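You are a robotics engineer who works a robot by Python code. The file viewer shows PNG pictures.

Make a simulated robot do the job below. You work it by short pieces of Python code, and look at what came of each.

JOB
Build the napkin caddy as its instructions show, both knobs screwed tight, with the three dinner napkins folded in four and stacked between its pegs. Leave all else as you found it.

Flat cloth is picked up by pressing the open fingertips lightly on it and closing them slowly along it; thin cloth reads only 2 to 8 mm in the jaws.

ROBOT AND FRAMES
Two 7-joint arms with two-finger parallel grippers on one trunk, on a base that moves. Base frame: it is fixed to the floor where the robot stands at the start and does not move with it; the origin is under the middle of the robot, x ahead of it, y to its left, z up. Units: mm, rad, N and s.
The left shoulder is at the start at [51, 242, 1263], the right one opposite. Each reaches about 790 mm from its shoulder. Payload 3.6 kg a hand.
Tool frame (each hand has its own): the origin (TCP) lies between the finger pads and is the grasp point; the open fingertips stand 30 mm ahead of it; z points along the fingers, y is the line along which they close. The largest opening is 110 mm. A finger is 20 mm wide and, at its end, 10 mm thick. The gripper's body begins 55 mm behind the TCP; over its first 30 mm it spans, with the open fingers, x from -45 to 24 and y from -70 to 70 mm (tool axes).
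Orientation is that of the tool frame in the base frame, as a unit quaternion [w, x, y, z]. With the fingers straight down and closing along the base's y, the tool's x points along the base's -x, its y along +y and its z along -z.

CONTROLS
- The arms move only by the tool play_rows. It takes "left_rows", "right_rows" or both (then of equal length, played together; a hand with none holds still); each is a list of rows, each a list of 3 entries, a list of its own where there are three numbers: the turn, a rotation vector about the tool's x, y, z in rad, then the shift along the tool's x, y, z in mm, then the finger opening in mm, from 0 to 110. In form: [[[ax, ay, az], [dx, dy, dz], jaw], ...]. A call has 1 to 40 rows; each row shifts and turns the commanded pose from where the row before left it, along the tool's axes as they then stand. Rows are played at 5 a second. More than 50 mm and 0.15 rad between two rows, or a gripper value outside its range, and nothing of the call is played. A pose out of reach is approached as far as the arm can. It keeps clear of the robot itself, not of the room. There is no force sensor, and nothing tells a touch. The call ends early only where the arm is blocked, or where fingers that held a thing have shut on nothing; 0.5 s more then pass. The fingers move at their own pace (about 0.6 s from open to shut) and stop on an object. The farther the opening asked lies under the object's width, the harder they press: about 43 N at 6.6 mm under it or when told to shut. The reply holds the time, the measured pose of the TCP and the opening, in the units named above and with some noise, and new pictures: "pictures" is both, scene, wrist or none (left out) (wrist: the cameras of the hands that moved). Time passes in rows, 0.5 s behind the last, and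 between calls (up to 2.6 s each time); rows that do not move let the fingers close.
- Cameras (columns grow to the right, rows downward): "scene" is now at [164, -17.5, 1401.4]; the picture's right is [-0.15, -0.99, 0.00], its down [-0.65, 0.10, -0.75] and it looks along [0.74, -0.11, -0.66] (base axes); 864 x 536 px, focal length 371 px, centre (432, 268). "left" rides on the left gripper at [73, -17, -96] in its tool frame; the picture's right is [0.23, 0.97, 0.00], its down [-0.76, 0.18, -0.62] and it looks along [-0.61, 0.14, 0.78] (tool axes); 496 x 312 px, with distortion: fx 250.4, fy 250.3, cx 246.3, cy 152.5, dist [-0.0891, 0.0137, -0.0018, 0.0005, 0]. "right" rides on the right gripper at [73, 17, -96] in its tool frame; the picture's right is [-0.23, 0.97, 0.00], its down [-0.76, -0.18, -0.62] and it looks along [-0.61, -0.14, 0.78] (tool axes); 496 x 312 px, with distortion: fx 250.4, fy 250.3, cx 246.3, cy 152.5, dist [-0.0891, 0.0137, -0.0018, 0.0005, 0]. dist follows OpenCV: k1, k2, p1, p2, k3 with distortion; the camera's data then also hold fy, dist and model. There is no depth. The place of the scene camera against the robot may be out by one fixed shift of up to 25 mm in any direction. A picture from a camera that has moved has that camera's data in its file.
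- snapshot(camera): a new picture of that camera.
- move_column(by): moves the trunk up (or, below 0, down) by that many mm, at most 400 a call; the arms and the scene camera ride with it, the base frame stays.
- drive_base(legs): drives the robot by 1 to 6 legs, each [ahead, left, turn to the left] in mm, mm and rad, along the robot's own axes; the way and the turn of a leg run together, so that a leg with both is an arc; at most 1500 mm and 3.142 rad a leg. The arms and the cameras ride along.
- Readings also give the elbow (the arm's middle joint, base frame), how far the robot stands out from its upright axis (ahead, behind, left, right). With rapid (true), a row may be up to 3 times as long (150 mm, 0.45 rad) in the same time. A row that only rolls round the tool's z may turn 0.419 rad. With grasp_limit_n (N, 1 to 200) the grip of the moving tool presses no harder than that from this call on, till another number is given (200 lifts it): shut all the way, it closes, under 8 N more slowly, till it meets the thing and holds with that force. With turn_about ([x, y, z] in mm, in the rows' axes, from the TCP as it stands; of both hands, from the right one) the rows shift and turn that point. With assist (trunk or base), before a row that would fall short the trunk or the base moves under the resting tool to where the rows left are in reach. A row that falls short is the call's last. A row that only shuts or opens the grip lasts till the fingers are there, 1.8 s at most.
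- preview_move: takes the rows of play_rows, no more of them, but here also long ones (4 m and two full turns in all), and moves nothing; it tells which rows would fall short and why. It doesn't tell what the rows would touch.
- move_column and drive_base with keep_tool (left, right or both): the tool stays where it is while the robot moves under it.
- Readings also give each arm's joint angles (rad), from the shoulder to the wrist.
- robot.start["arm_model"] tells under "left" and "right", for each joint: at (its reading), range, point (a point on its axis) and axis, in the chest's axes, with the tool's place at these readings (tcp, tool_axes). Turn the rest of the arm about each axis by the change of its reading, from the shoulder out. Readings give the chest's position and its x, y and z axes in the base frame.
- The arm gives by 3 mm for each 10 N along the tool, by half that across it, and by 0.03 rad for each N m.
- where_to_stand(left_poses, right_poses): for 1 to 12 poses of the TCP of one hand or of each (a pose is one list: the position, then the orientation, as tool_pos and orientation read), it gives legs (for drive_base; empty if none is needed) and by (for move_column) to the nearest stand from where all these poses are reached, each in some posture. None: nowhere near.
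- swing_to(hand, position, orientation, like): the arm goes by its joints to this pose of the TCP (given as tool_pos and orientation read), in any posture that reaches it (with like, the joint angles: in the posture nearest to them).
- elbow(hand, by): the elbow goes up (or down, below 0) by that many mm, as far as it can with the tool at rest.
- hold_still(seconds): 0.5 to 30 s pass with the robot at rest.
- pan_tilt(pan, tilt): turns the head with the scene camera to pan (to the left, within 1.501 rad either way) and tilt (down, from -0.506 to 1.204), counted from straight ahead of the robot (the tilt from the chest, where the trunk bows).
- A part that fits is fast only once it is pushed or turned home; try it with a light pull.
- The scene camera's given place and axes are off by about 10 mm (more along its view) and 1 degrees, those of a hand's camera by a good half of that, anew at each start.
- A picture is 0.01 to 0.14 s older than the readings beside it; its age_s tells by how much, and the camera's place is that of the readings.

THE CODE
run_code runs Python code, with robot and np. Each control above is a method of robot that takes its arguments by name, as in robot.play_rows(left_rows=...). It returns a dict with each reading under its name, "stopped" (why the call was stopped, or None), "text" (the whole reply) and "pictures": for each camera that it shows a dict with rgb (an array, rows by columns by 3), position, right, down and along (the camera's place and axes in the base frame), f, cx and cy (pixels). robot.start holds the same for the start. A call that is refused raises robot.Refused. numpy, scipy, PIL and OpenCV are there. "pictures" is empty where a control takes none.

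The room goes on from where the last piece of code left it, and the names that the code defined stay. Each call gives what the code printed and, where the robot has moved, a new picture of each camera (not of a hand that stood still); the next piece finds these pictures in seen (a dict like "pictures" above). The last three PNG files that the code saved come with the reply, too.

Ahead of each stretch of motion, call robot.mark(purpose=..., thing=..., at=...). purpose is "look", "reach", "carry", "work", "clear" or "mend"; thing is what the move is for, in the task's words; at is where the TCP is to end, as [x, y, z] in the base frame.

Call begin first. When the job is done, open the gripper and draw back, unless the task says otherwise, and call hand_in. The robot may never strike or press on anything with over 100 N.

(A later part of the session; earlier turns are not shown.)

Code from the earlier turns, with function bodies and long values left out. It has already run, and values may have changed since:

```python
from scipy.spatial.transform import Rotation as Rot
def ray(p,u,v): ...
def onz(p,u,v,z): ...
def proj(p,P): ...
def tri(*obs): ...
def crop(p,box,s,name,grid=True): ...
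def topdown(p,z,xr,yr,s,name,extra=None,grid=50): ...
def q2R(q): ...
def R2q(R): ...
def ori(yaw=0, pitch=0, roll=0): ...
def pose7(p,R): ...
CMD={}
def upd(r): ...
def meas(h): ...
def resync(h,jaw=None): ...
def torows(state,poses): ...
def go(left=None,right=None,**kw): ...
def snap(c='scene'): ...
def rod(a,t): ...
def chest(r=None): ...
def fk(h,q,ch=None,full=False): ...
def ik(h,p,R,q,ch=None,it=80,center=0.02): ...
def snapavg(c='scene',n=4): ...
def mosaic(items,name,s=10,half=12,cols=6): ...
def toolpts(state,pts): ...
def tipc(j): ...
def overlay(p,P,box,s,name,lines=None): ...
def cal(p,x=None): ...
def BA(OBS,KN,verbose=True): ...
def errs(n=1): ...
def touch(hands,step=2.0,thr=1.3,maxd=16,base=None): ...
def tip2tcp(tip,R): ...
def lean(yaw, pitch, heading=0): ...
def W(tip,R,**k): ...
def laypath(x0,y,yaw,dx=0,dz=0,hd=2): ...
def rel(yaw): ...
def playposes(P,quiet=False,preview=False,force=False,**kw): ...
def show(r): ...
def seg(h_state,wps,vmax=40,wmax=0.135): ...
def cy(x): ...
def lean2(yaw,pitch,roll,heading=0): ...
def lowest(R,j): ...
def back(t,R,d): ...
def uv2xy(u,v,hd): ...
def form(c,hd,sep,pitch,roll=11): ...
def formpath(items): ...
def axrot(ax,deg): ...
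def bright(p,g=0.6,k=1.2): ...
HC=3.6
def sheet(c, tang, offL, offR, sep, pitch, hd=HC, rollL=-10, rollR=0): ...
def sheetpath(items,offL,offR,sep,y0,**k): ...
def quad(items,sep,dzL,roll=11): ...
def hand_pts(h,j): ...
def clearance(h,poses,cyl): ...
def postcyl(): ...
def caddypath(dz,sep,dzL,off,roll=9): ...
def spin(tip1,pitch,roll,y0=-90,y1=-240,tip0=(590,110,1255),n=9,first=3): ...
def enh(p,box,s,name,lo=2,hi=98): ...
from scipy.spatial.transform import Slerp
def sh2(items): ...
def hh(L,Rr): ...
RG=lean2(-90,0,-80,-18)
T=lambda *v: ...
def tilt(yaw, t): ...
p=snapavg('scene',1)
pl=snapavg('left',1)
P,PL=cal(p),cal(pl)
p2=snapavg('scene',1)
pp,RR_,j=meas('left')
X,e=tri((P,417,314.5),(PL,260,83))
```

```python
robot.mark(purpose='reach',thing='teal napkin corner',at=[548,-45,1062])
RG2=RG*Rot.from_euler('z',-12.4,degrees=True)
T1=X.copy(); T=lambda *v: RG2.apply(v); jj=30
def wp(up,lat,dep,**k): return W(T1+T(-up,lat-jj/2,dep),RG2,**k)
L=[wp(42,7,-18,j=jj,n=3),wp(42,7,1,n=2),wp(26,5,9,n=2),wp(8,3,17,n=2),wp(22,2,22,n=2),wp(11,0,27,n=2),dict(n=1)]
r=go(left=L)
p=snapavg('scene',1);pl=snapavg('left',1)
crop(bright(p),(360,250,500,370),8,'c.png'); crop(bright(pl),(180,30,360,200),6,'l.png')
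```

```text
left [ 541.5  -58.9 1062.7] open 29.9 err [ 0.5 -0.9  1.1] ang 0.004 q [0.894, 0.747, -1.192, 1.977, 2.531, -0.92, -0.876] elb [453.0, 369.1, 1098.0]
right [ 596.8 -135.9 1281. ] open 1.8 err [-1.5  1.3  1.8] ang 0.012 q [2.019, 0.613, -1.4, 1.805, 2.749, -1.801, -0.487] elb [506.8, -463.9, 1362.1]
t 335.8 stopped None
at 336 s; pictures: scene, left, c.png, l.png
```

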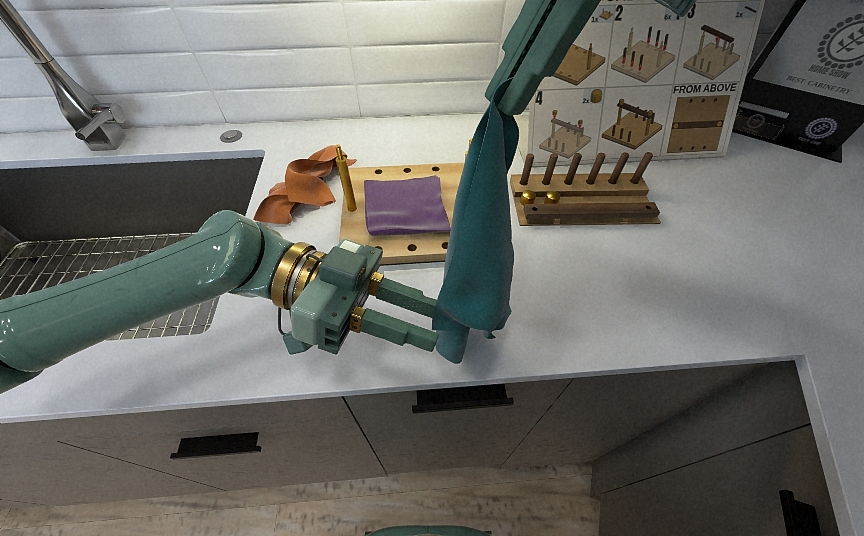

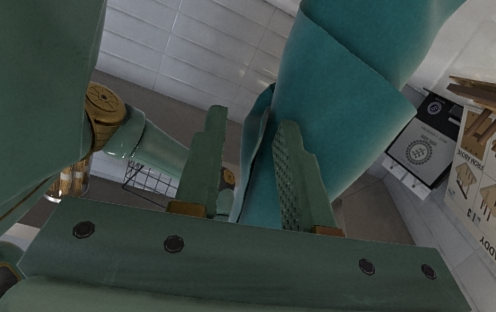

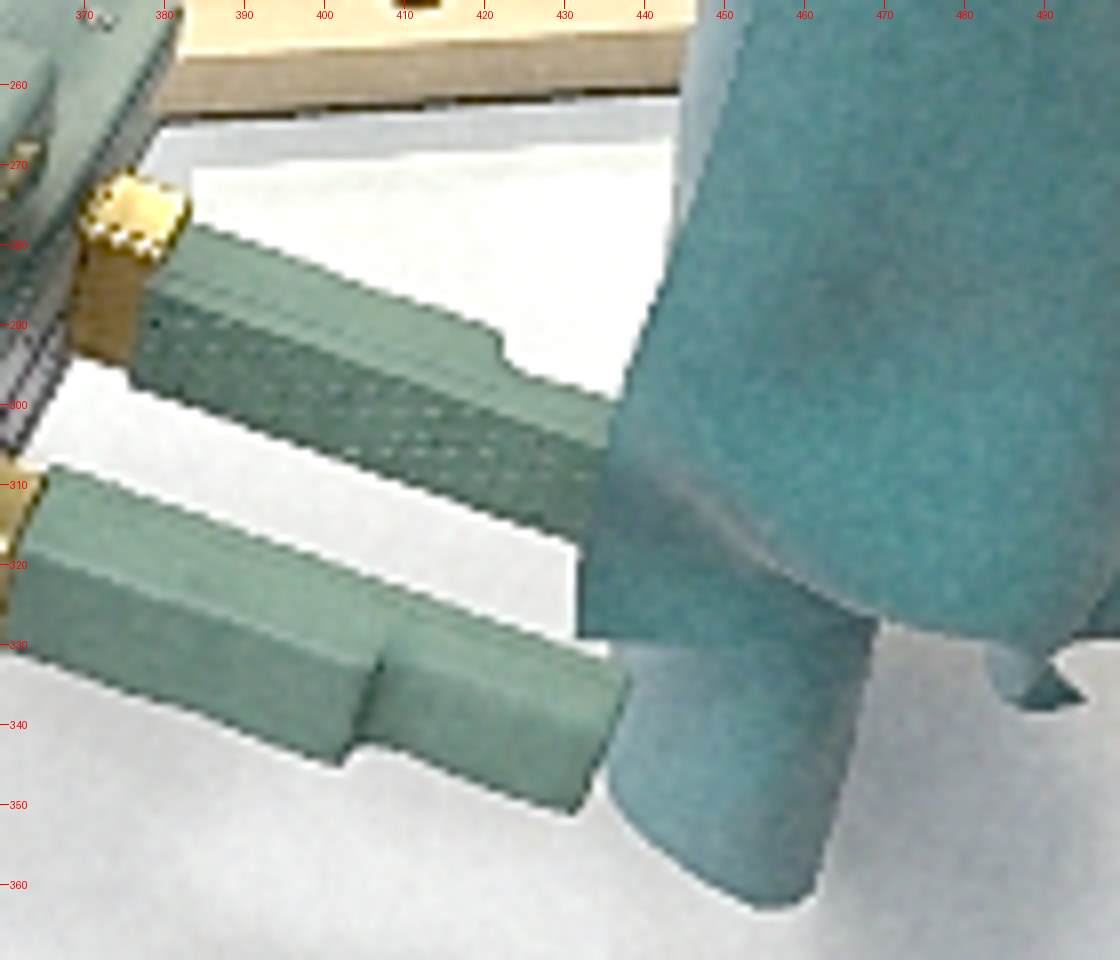

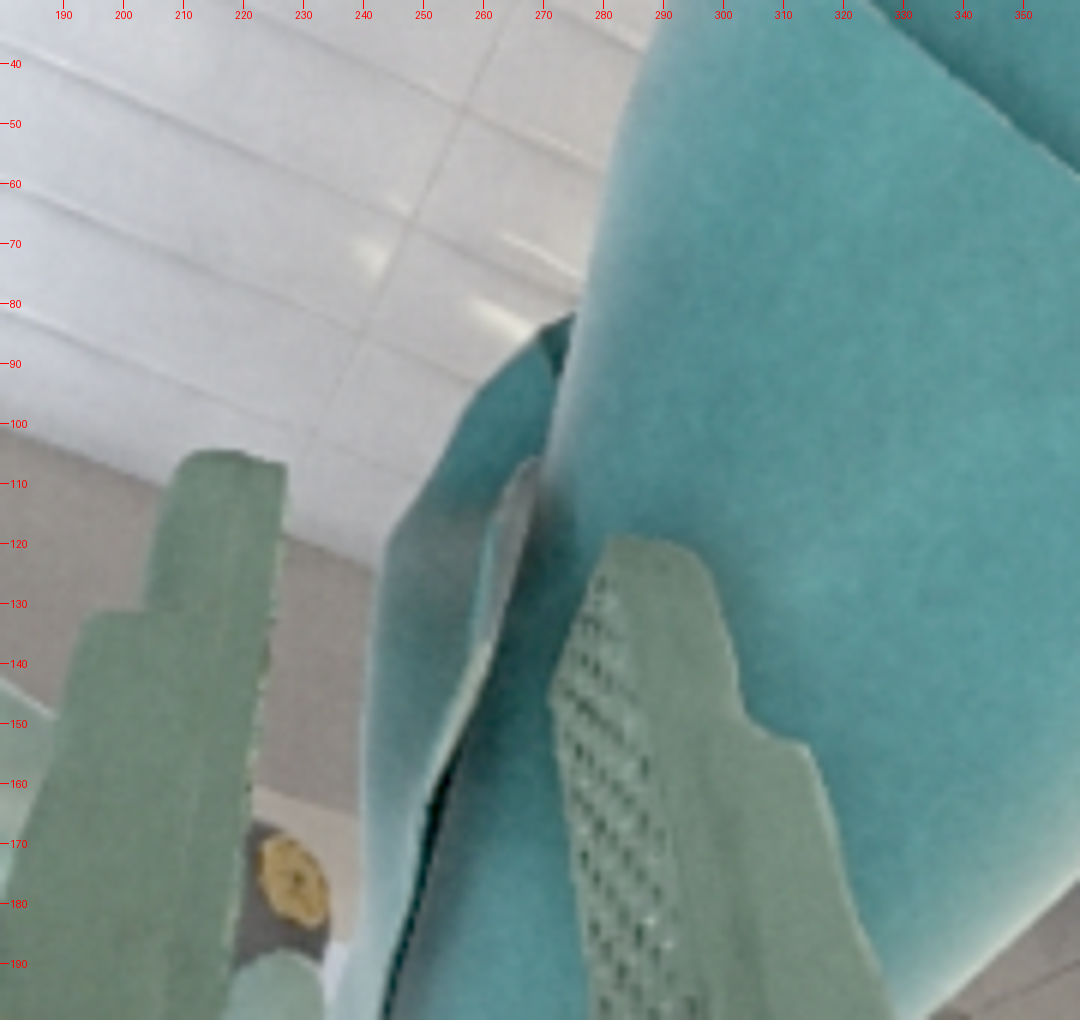

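```python
P,PL=cal(p),cal(pl); pp,RR_,j=meas('left')
X,e=tri((P,431.5,329),(PL,262.5,112)); print('T1',X,e,RR_.inv().apply(X-pp).round(1))
for v in (125,135,145,160):
    u=np.interp(v,[112,125,135,145,160],[262.5,260,258.5,256,251])
    best=min([(tri((P,np.interp(sv,[285,300,310,318,329],[442,436.5,434,431.7,431.5]),sv),(PL,u,v)),sv) for sv in np.arange(285,329,1.)],key=lambda a:a[0][1][0])
    print(v,best,RR_.inv().apply(best[0][0]-pp).round(1))
```

```text
T1 [ 534.8  -77.1 1045.4] [1.2, 1.2] [13.6  2.2 22.1]
125 ((array([ 535.9,  -77. , 1051.8]), [0.2, 0.2]), np.float64(326.0)) [ 7.3  1.9 20.5]
135 ((array([ 537.6,  -77.1, 1057.1]), [0.0, 0.0]), np.float64(322.0)) [ 1.9  2.4 19.2]
145 ((array([ 538.9,  -77.2, 1063. ]), [0.1, 0.1]), np.float64(318.0)) [-4.   2.4 17.9]
160 ((array([ 540.5,  -79.2, 1073.5]), [0.1, 0.1]), np.float64(311.0)) [-14.8   2.3  17.5]
at 336 s; pictures: none, as the robot has not moved
```

```python
r=go(left=[dict(d=T(2,4,4),j=6,n=4),dict(j=0,n=1)])
p=snapavg('scene',1);pl=snapavg('left',1)
crop(bright(p),(360,250,500,370),8,'c.png'); crop(bright(pl),(180,30,360,200),6,'l.png')
```

```text
left [ 543.7  -63.7 1059. ] open 1.6 err [ 0.5 -1.3  0.9] ang 0.007 q [0.89, 0.728, -1.194, 1.96, 2.525, -0.922, -0.878] elb [455.0, 364.0, 1094.9]
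right [ 596.7 -135.9 1280.9] open 1.8 err [-1.6  1.3  1.7] ang 0.012 q [2.019, 0.613, -1.4, 1.805, 2.749, -1.801, -0.487] elb [506.8, -463.9, 1362.1]
t 337.1 stopped None
at 338 s; pictures: scene, left, c.png, l.png
```

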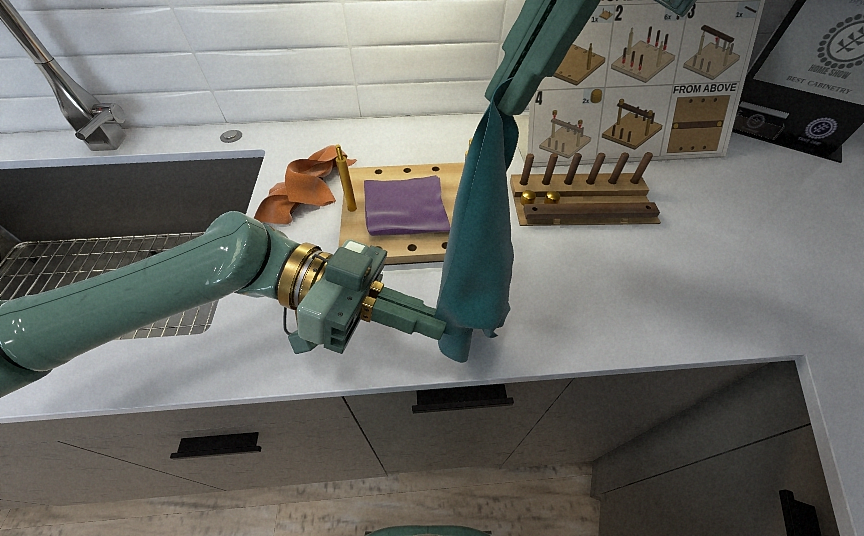

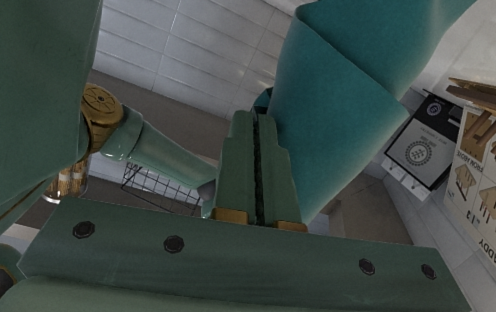

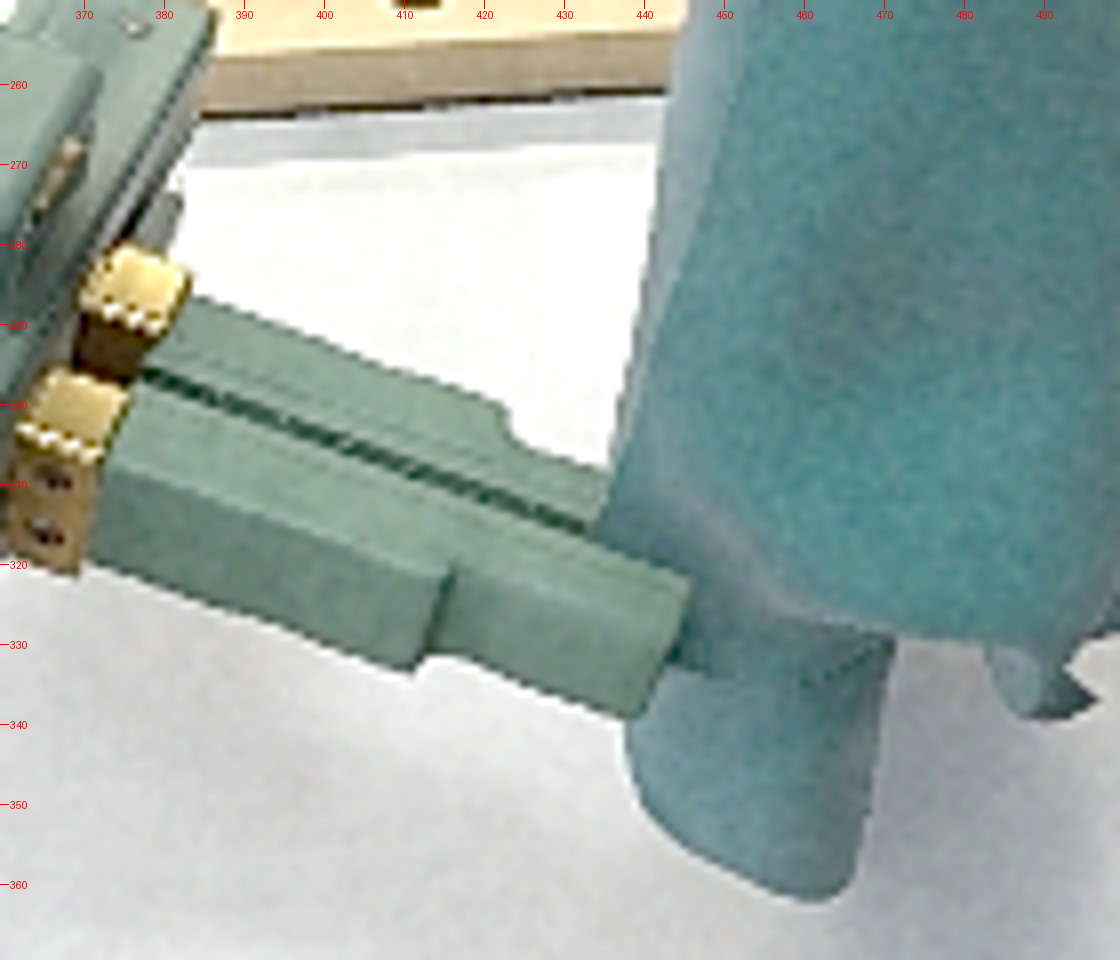

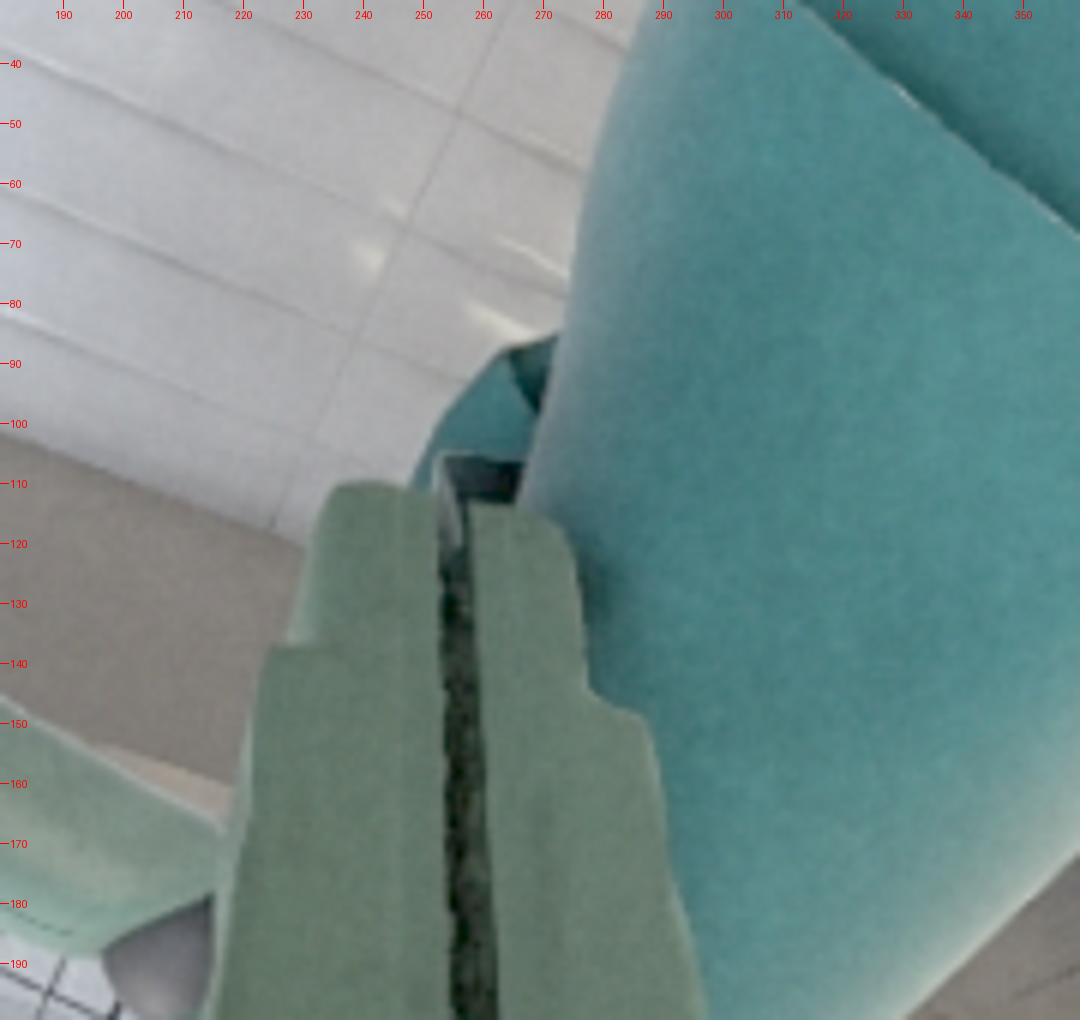

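```python
robot.mark(purpose='work',thing='teal napkin (spread it)',at=[553,60,1215])
def spreadpath(tR1,d1,RL1,RR1,N=13,dmid=None):
    RL0=CMD['left'][1]; RR0=CMD['right'][1]
    tL0=CMD['left'][0]+RL0.apply([0,0,30]); tR0=CMD['right'][0]+RR0.apply([0,0,30])
    d0=tL0-tR0; l0,l1=np.linalg.norm(d0),np.linalg.norm(d1); L=[];Rr=[]
    for i in range(1,N+1):
        t=i/N; s=0.4*(0.5-0.5*np.cos(np.pi*t))+0.6*t
        tr=tR0+(np.array(tR1)-tR0)*s; d=d0*(1-s)+np.array(d1)*s; d=d/np.linalg.norm(d)*(l0+(l1-l0)*s)
        L.append(W(tr+d,Slerp([0,1],Rot.concatenate([RL0,RL1]))(s),n=1)); Rr.append(W(tr,Slerp([0,1],Rot.concatenate([RR0,RR1]))(s),n=1))
    print(len(seg(CMD['left'],L)),len(seg(CMD['right'],Rr)),hh(L,Rr))
    return dict(left=L,right=Rr)
PP=spreadpath([572,-200,1190],np.r_[uv2xy(0,228,HC),0],lean2(-90,0,0,HC),lean2(90,0,0,HC),N=14)
r=go(**PP)
p=snapavg('scene',1); crop(bright(p,0.6,1.1),(200,100,720,440),2.6,'c.png')
```

```text
14 14 [172, 171, 170, 170, 172, 176, 180, 184, 181, 168, 157, 148, 140, 128]
left [ 558.5   27.1 1221.6] open 1.6 err [ 0.8 -0.5  1.6] ang 0.007 q [2.201, 0.545, -1.655, 2.049, 2.663, -1.868, 0.578] elb [508.1, 311.9, 1407.0]
right [ 571.7 -199.  1221.3] open 1.8 err [-0.3  1.   1.3] ang 0.007 q [2.276, 0.642, -1.773, 2.042, 2.669, -1.843, 0.265] elb [475.0, -471.0, 1412.9]
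t 341.2 stopped None
at 342 s; pictures: scene, right, left, c.png
```

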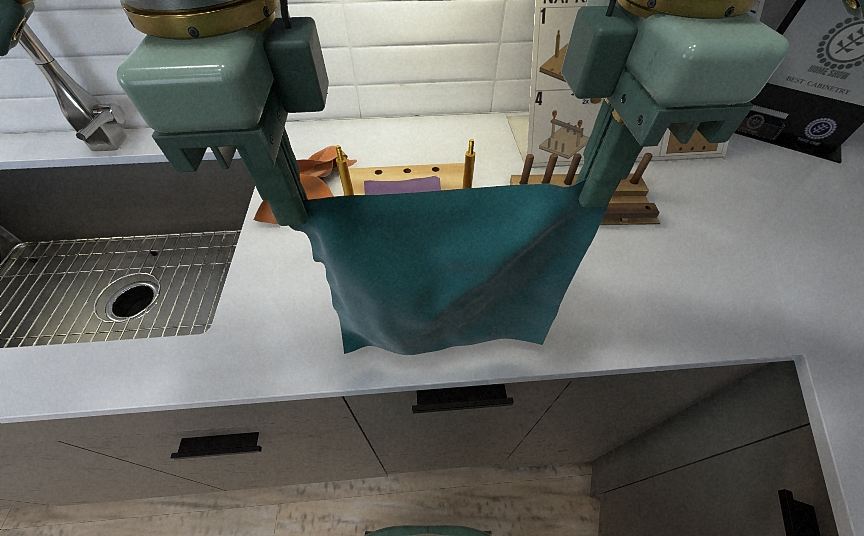

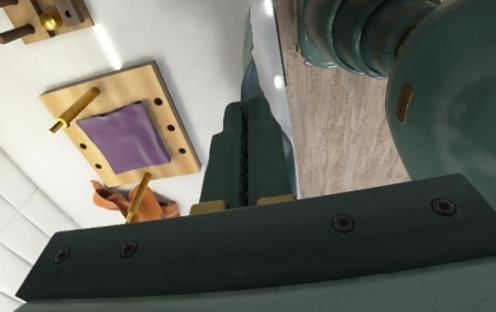

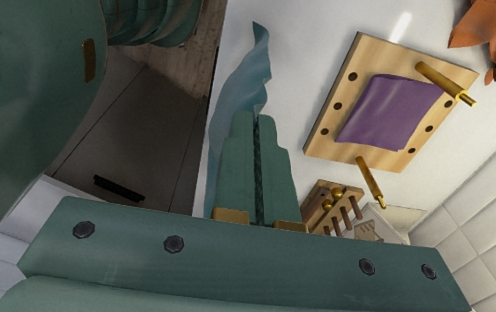

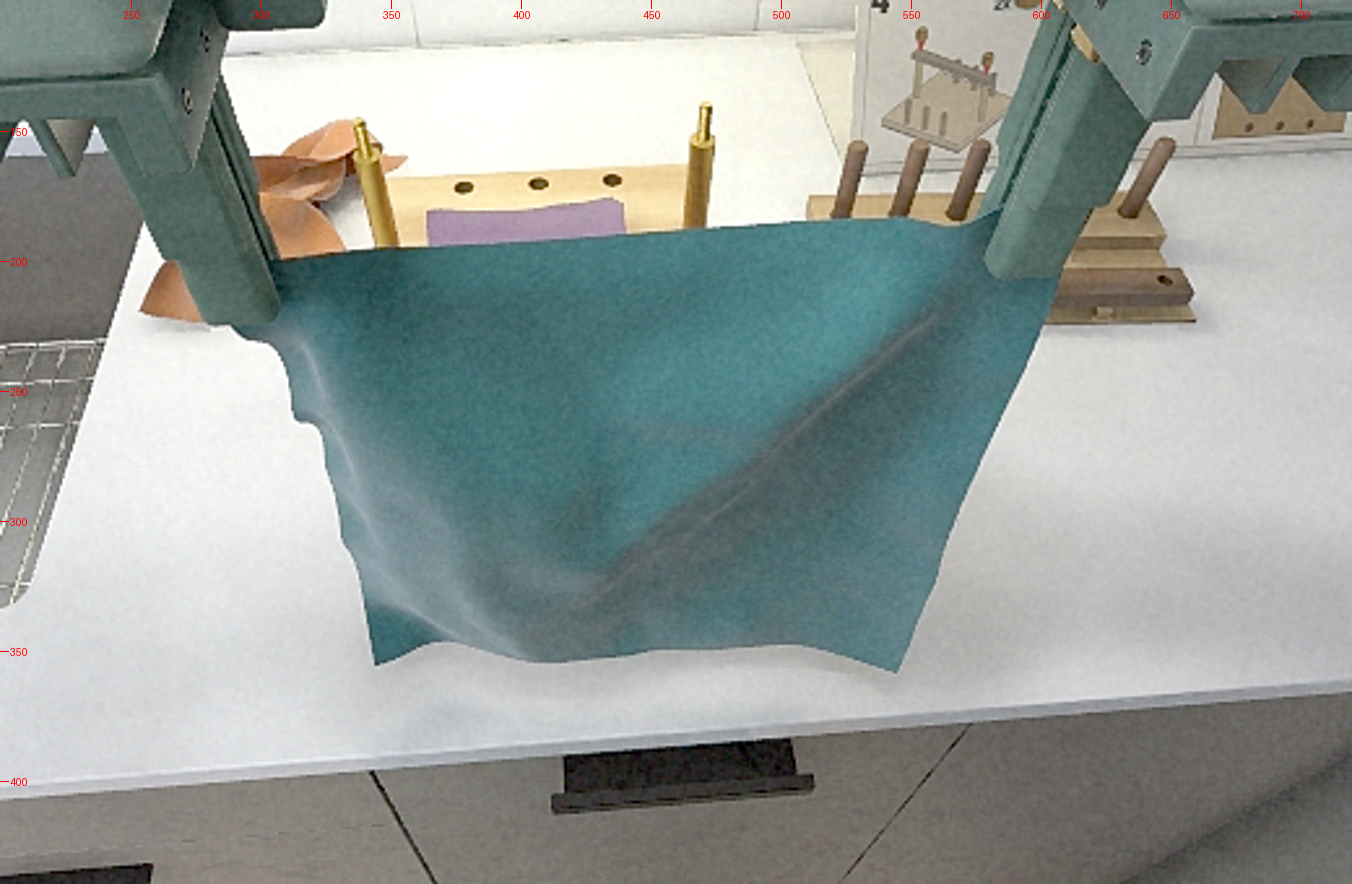

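```python
p=snapavg('scene',1);pl=snapavg('left',1);pr=snapavg('right',1)
P,PR,PL=cal(p),cal(pr),cal(pl)
crop(bright(pl),(200,0,320,120),6,'l.png'); crop(bright(pr),(190,0,310,120),6,'r.png'); crop(bright(p),(270,160,640,380),3.6,'c.png')
```

```text
at 343 s; pictures: l.png, r.png, c.png
```

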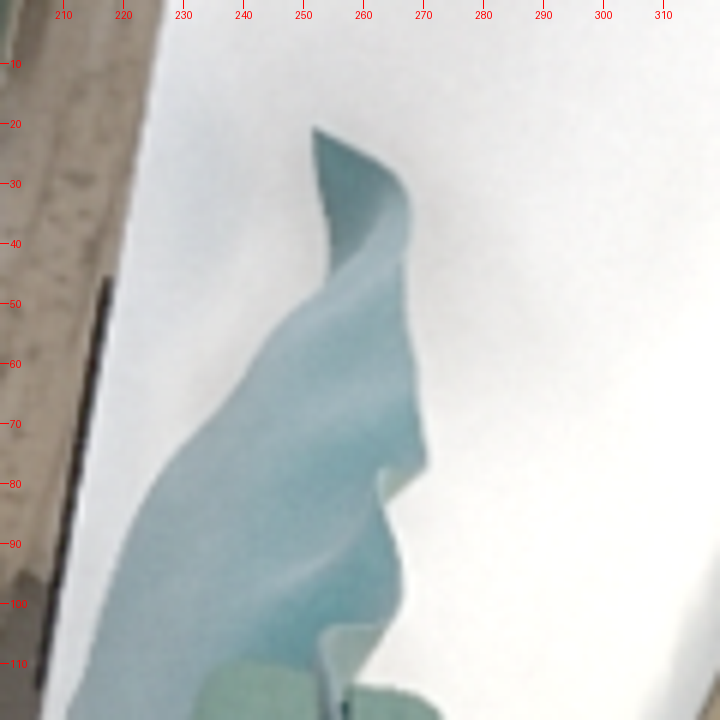

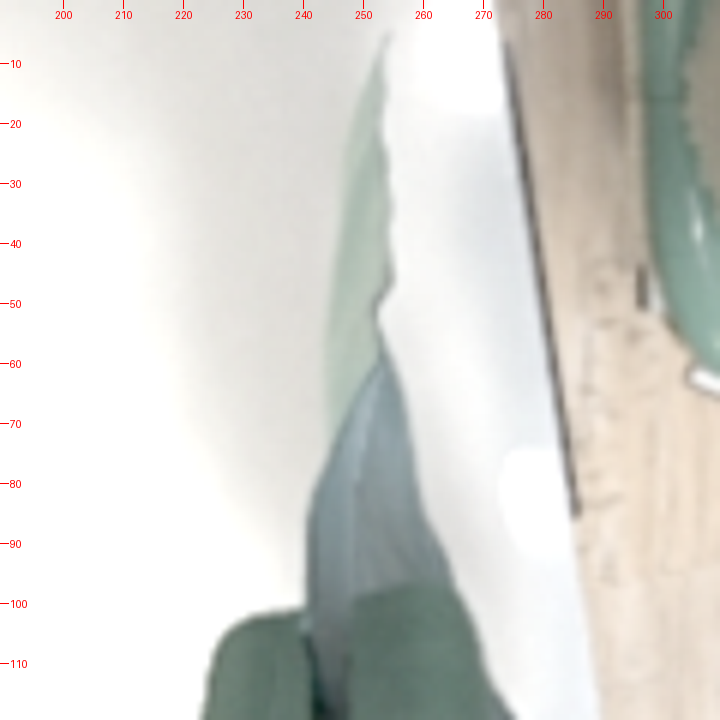

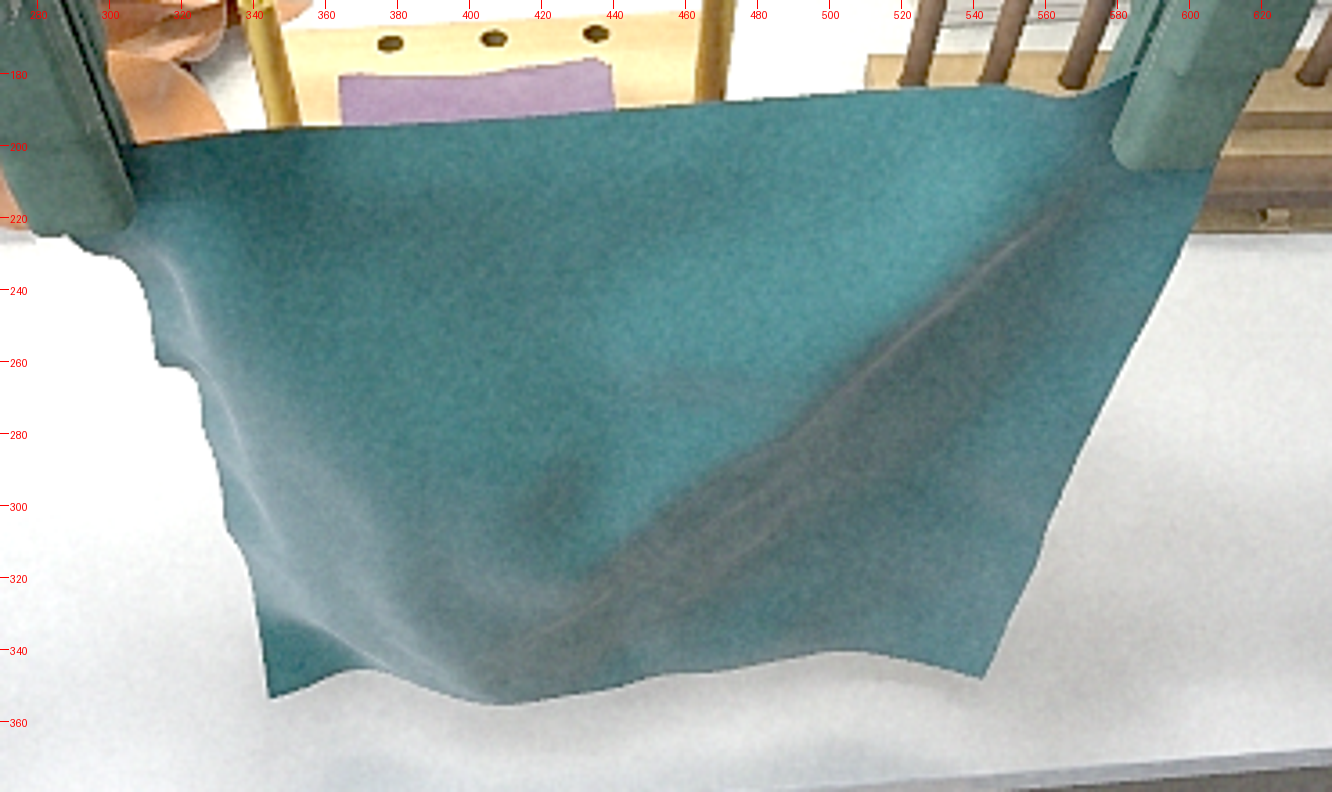

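```python
A,e=tri((P,344.5,353.5),(PL,251.5,20.5)); B,e2=tri((P,543,348),(PR,255,4)); print(A,e,B,e2,np.linalg.norm(A-B))
print(meas('left')[0],meas('right')[0])
```

```text
[560.3  36.4 935.2] [2.6, 2.6] [ 559.8 -220.   944.3] [0.7, 0.7] 256.5619223501414
[ 558.5   27.1 1221.6] [ 571.7 -199.  1221.3]
at 343 s; pictures: none, as the robot has not moved
```

```python
robot.mark(purpose='work',thing='teal napkin (first fold)',at=[745,30,1060])
up=(0,1)
items=[(530,1186,up,0,2),(503,1175,up,0,1),(500,1140,up,0,2),(500,1134,up,0,1),(545,1130,(.1,1),-3,2),(595,1115,(.3,.95),-6,2),(645,1092,(.45,.9),-9,2),(695,1062,(.5,.86),-10,3),(738,1032,(.55,.83),-10,3)]
PP=sheetpath(items,0,-7,235,-90,rollL=0,rollR=0)
r=go(**PP)
p=snapavg('scene',2); topdown(cal(p),912,(480,800),(-280,100),3,'td.png')
```

```text
left [ 736.4   35.2 1063.2] open 1.6 err [ 0.6 -1.1  1. ] ang 0.012 q [1.717, 0.325, -1.716, 1.232, 2.416, -1.902, 0.003] elb [569.1, 246.9, 1277.1]
right [ 746.1 -197.4 1057.1] open 1.8 err [-0.6  1.1  2.1] ang 0.007 q [1.747, 0.325, -1.803, 1.168, 2.442, -1.873, -0.246] elb [559.2, -381.1, 1284.1]
t 347.0 stopped None
at 347 s; pictures: scene, right, left, td.png
```

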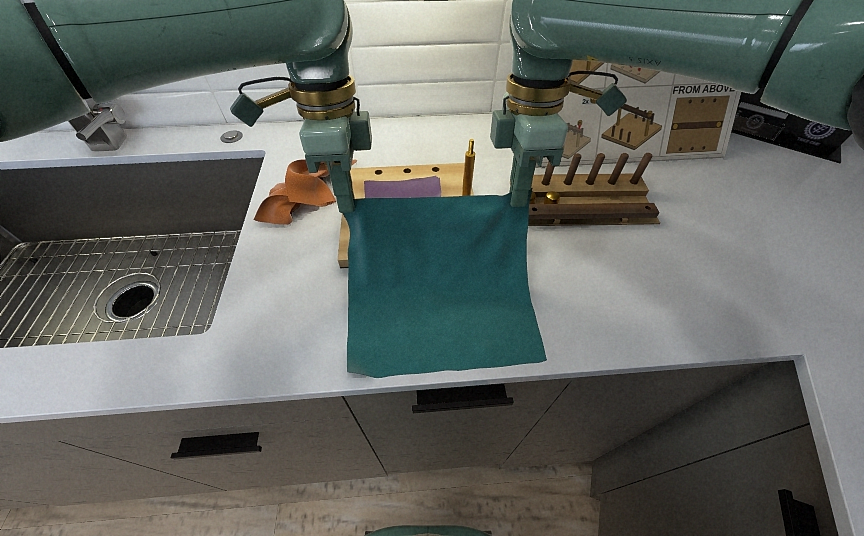

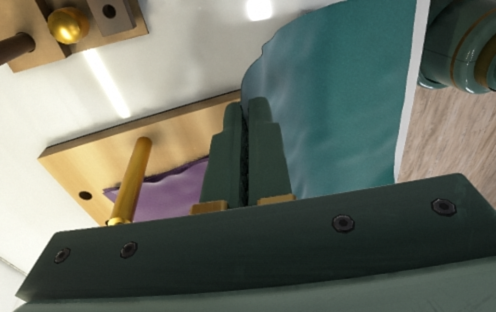

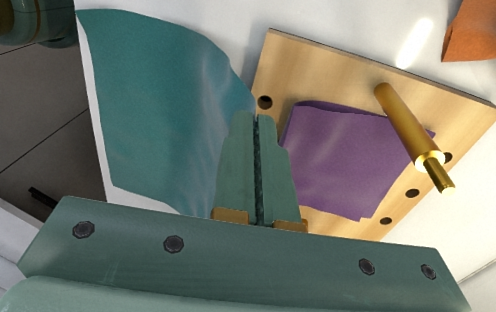

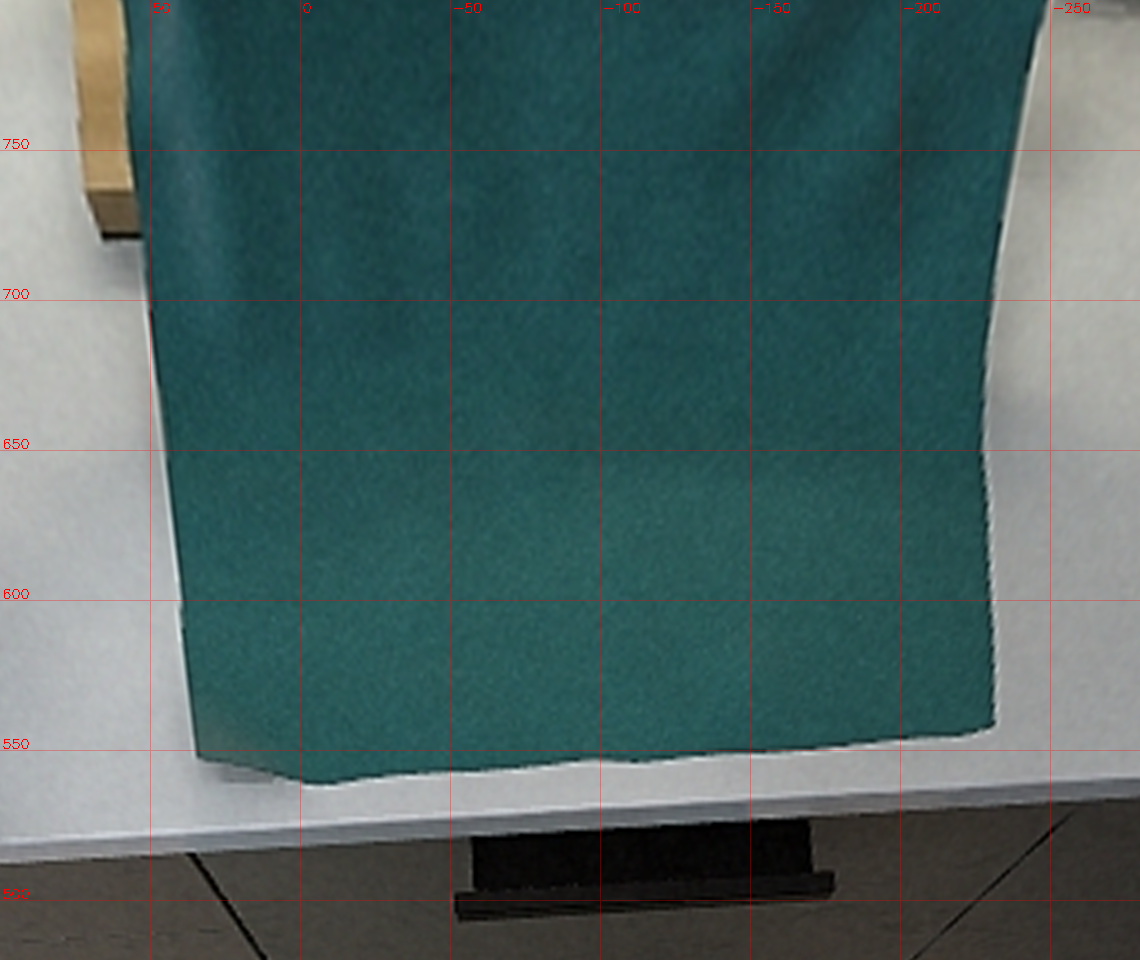

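```python
robot.mark(purpose='work',thing='teal napkin (first fold)',at=[600,25,1010])
items=[(753,1031,(.55,.83),-8,2),(715,1040,(.3,.95),3,2),(680,1036,(0,1),12,2),(645,1016,(-.35,.93),20,3),(615,988,(-.65,.75),24,3)]
PP=sheetpath(items,0,-7,235,-92,rollL=0,rollR=0)
r=go(**PP)
p=snapavg('scene',2); topdown(cal(p),912,(480,800),(-280,100),3,'td.png')
```

```text
left [ 596.2   24.1 1017.3] open 1.6 err [ 0.8 -1.3  1.2] ang 0.004 q [1.749, 0.475, -1.925, 2.262, 1.55, -1.71, 0.908] elb [555.0, 293.1, 1278.2]
right [ 614.7 -208.  1010.9] open 1.8 err [-0.   0.8  1.4] ang 0.007 q [1.745, 0.696, -1.96, 2.281, 1.405, -1.525, 0.518] elb [511.1, -487.1, 1273.1]
t 349.9 stopped None
at 350 s; pictures: scene, right, left, td.png
```

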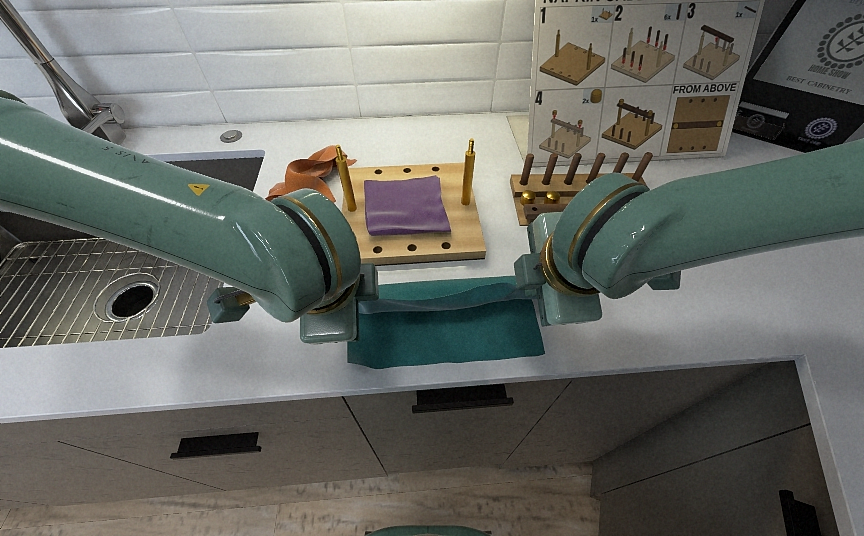

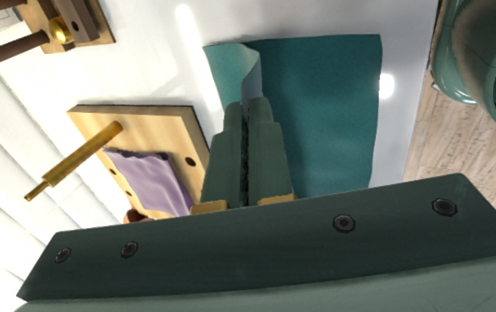

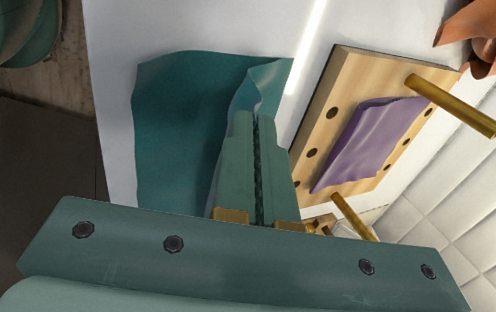

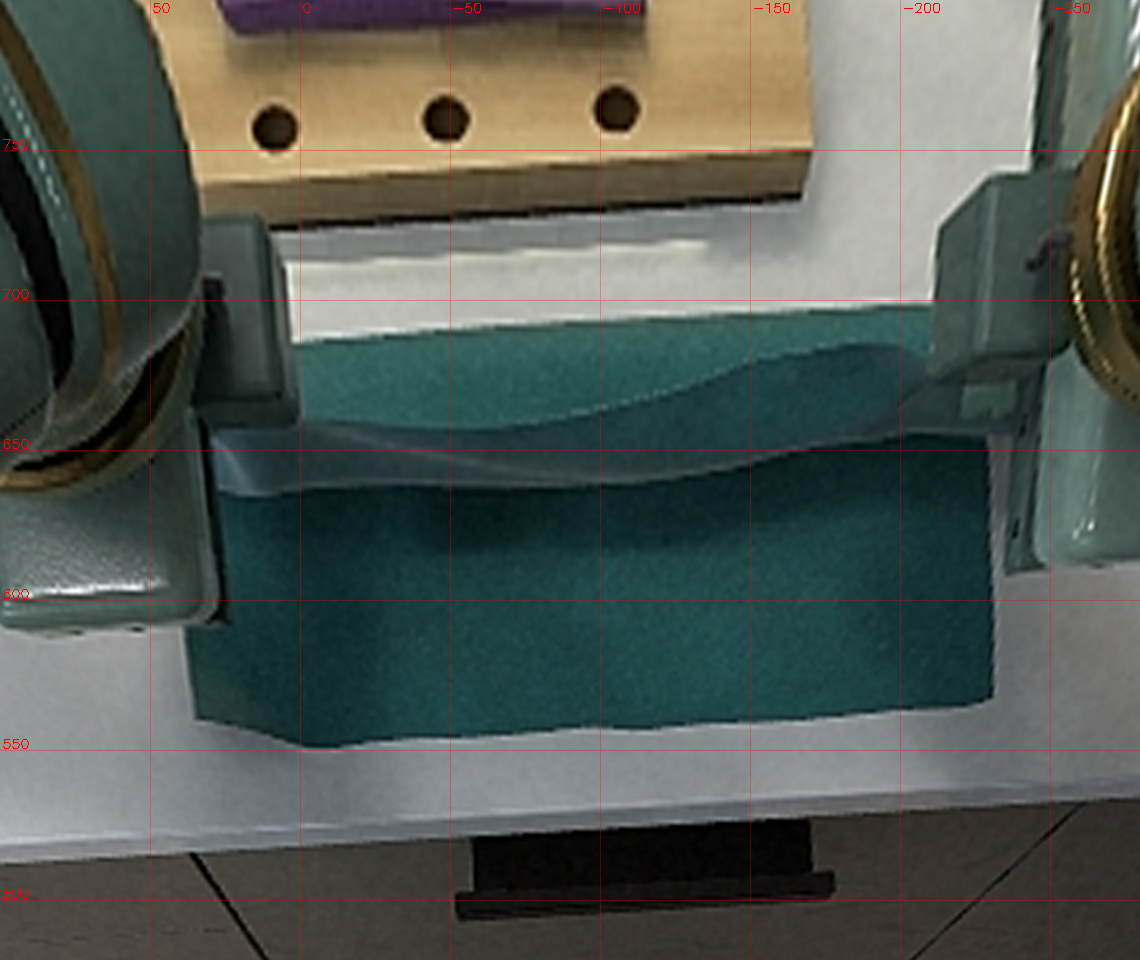

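```python
pl=snapavg('left',1);pr=snapavg('right',1); PR,PL=cal(pr),cal(pl)
print(onz(PR,380,34,911),onz(PR,372,175,911),onz(PL,131,100,911),onz(PL,137,195,911),onz(PL,175,52,911))
items=[(590,957,(-.9,.43),25,3),(575,933,(-1,.1),25,2),(572,925,(-1,0),25,1)]
PP=sheetpath(items,0,-7,235,-92,rollL=0,rollR=0)
r=go(**PP)
p=snapavg('scene',2); topdown(cal(p),912,(480,800),(-280,100),3,'td.png')
pl=snapavg('left',2);pr=snapavg('right',2); crop(bright(pl),(140,20,420,220),4,'l.png'); crop(bright(pr),(80,20,360,220),4,'r.png')
```

```text
[ 564.45 -225.83  911.  ] [ 552.5 -102.4  911. ] [548.82  -5.36 911.  ] [ 555.44 -115.64  911.  ] [577.57  35.56 911.  ]
left [553.   21.8 954.1] open 1.6 err [ 1.  -0.9  1.2] ang 0.004 q [1.597, 0.4, -2.056, 2.309, 1.337, -1.77, 1.126] elb [561.1, 272.1, 1230.0]
right [ 574.2 -211.3  952.8] open 1.8 err [0.5 0.1 1.3] ang 0.007 q [1.58, 0.689, -2.049, 2.346, 1.152, -1.574, 0.684] elb [509.1, -486.0, 1227.9]
t 351.8 stopped None
at 352 s; pictures: scene, right, left, td.png, l.png, r.png
```

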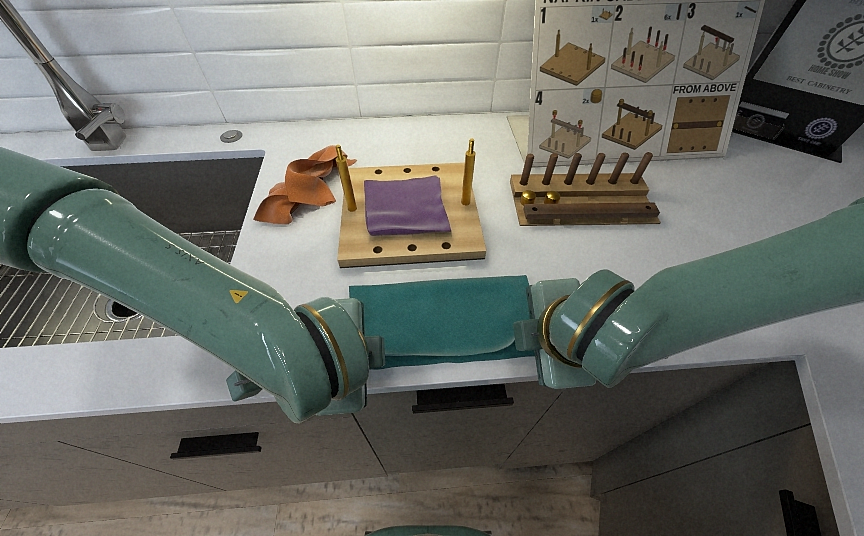

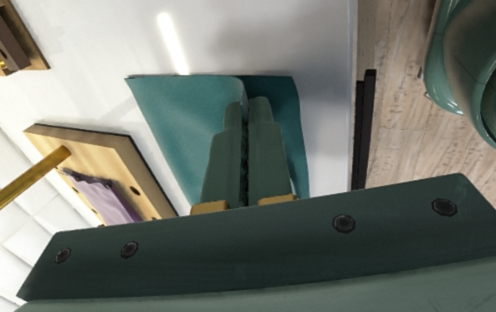

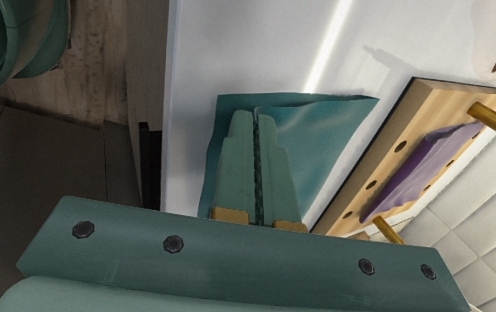

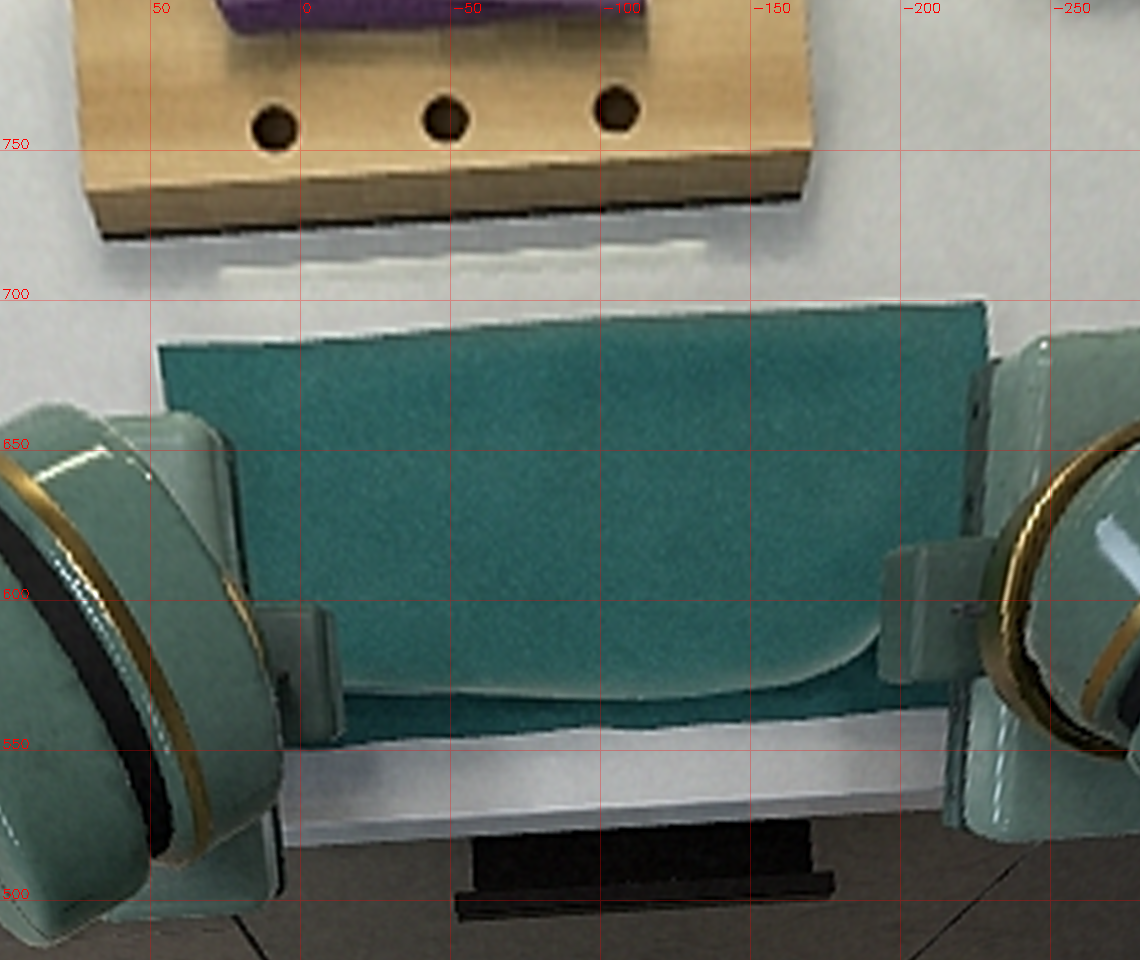

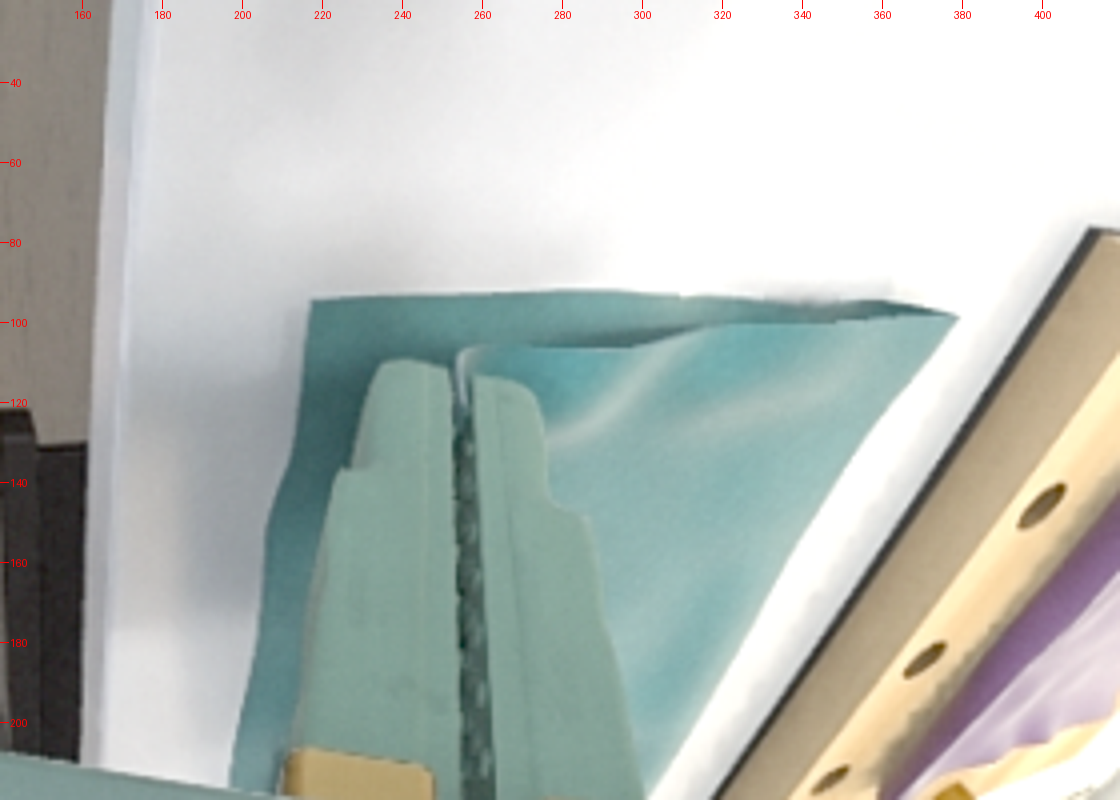

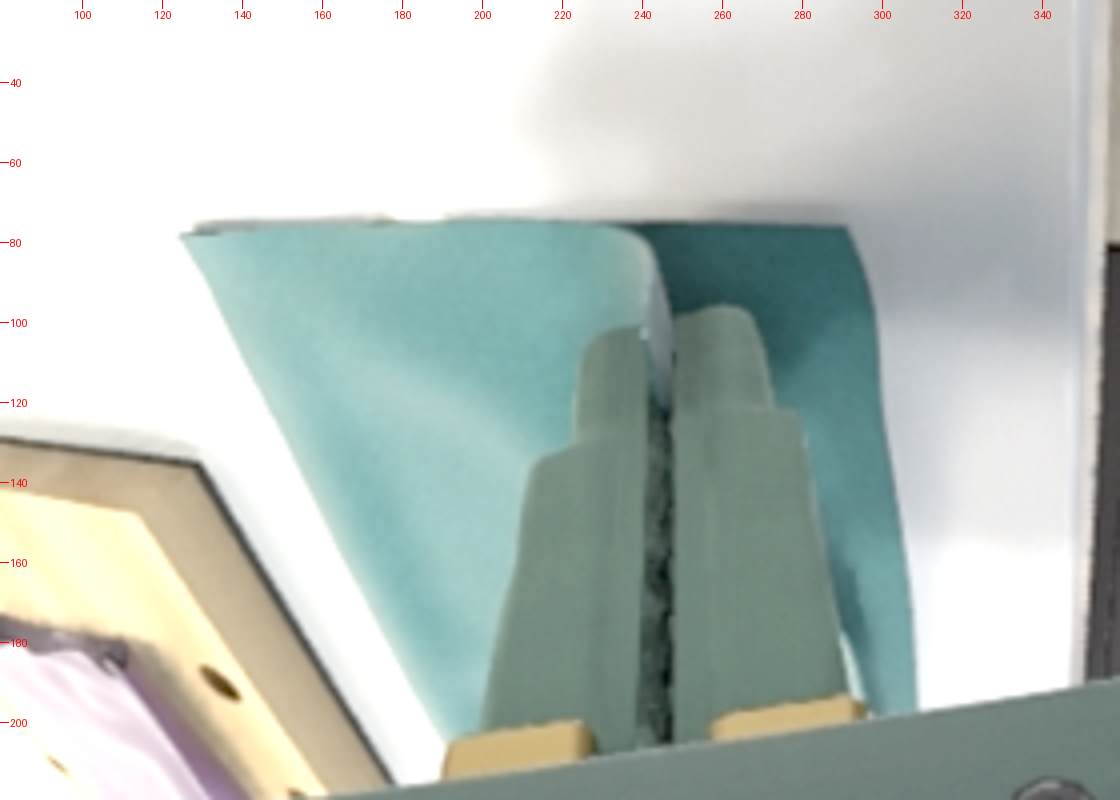

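```python
robot.mark(purpose='clear',thing='teal napkin',at=[570,35,1030])
rel=lambda s:[dict(d=[-3,0,3],j=16,n=2),dict(d=[-15,0,26],j=26,n=2)]
L=rel(1)+[W([590,45,1000],lean2(-115,5,-5,0),j=42,n=4)]
Rr=rel(-1)+[W([575,-235,1000],lean2(65,5,5,0),j=42,n=4)]
r=go(left=L,right=Rr)
p=snapavg('scene',3); topdown(cal(p),912,(480,800),(-280,100),3,'td.png')
```

```text
left [ 588.8   46.8 1030.6] open 41.6 err [ 1.4 -0.8  0.8] ang 0.005 q [1.745, 0.658, -1.817, 2.173, 1.876, -1.529, -0.017] elb [530.1, 343.0, 1278.0]
right [ 572.5 -238.  1031.1] open 41.6 err [ 0.1 -0.4  1.3] ang 0.008 q [1.803, 0.857, -1.892, 2.278, 1.857, -1.482, 0.7] elb [477.1, -525.1, 1285.0]
t 355.0 stopped None
at 355 s; pictures: scene, right, left, td.png
```

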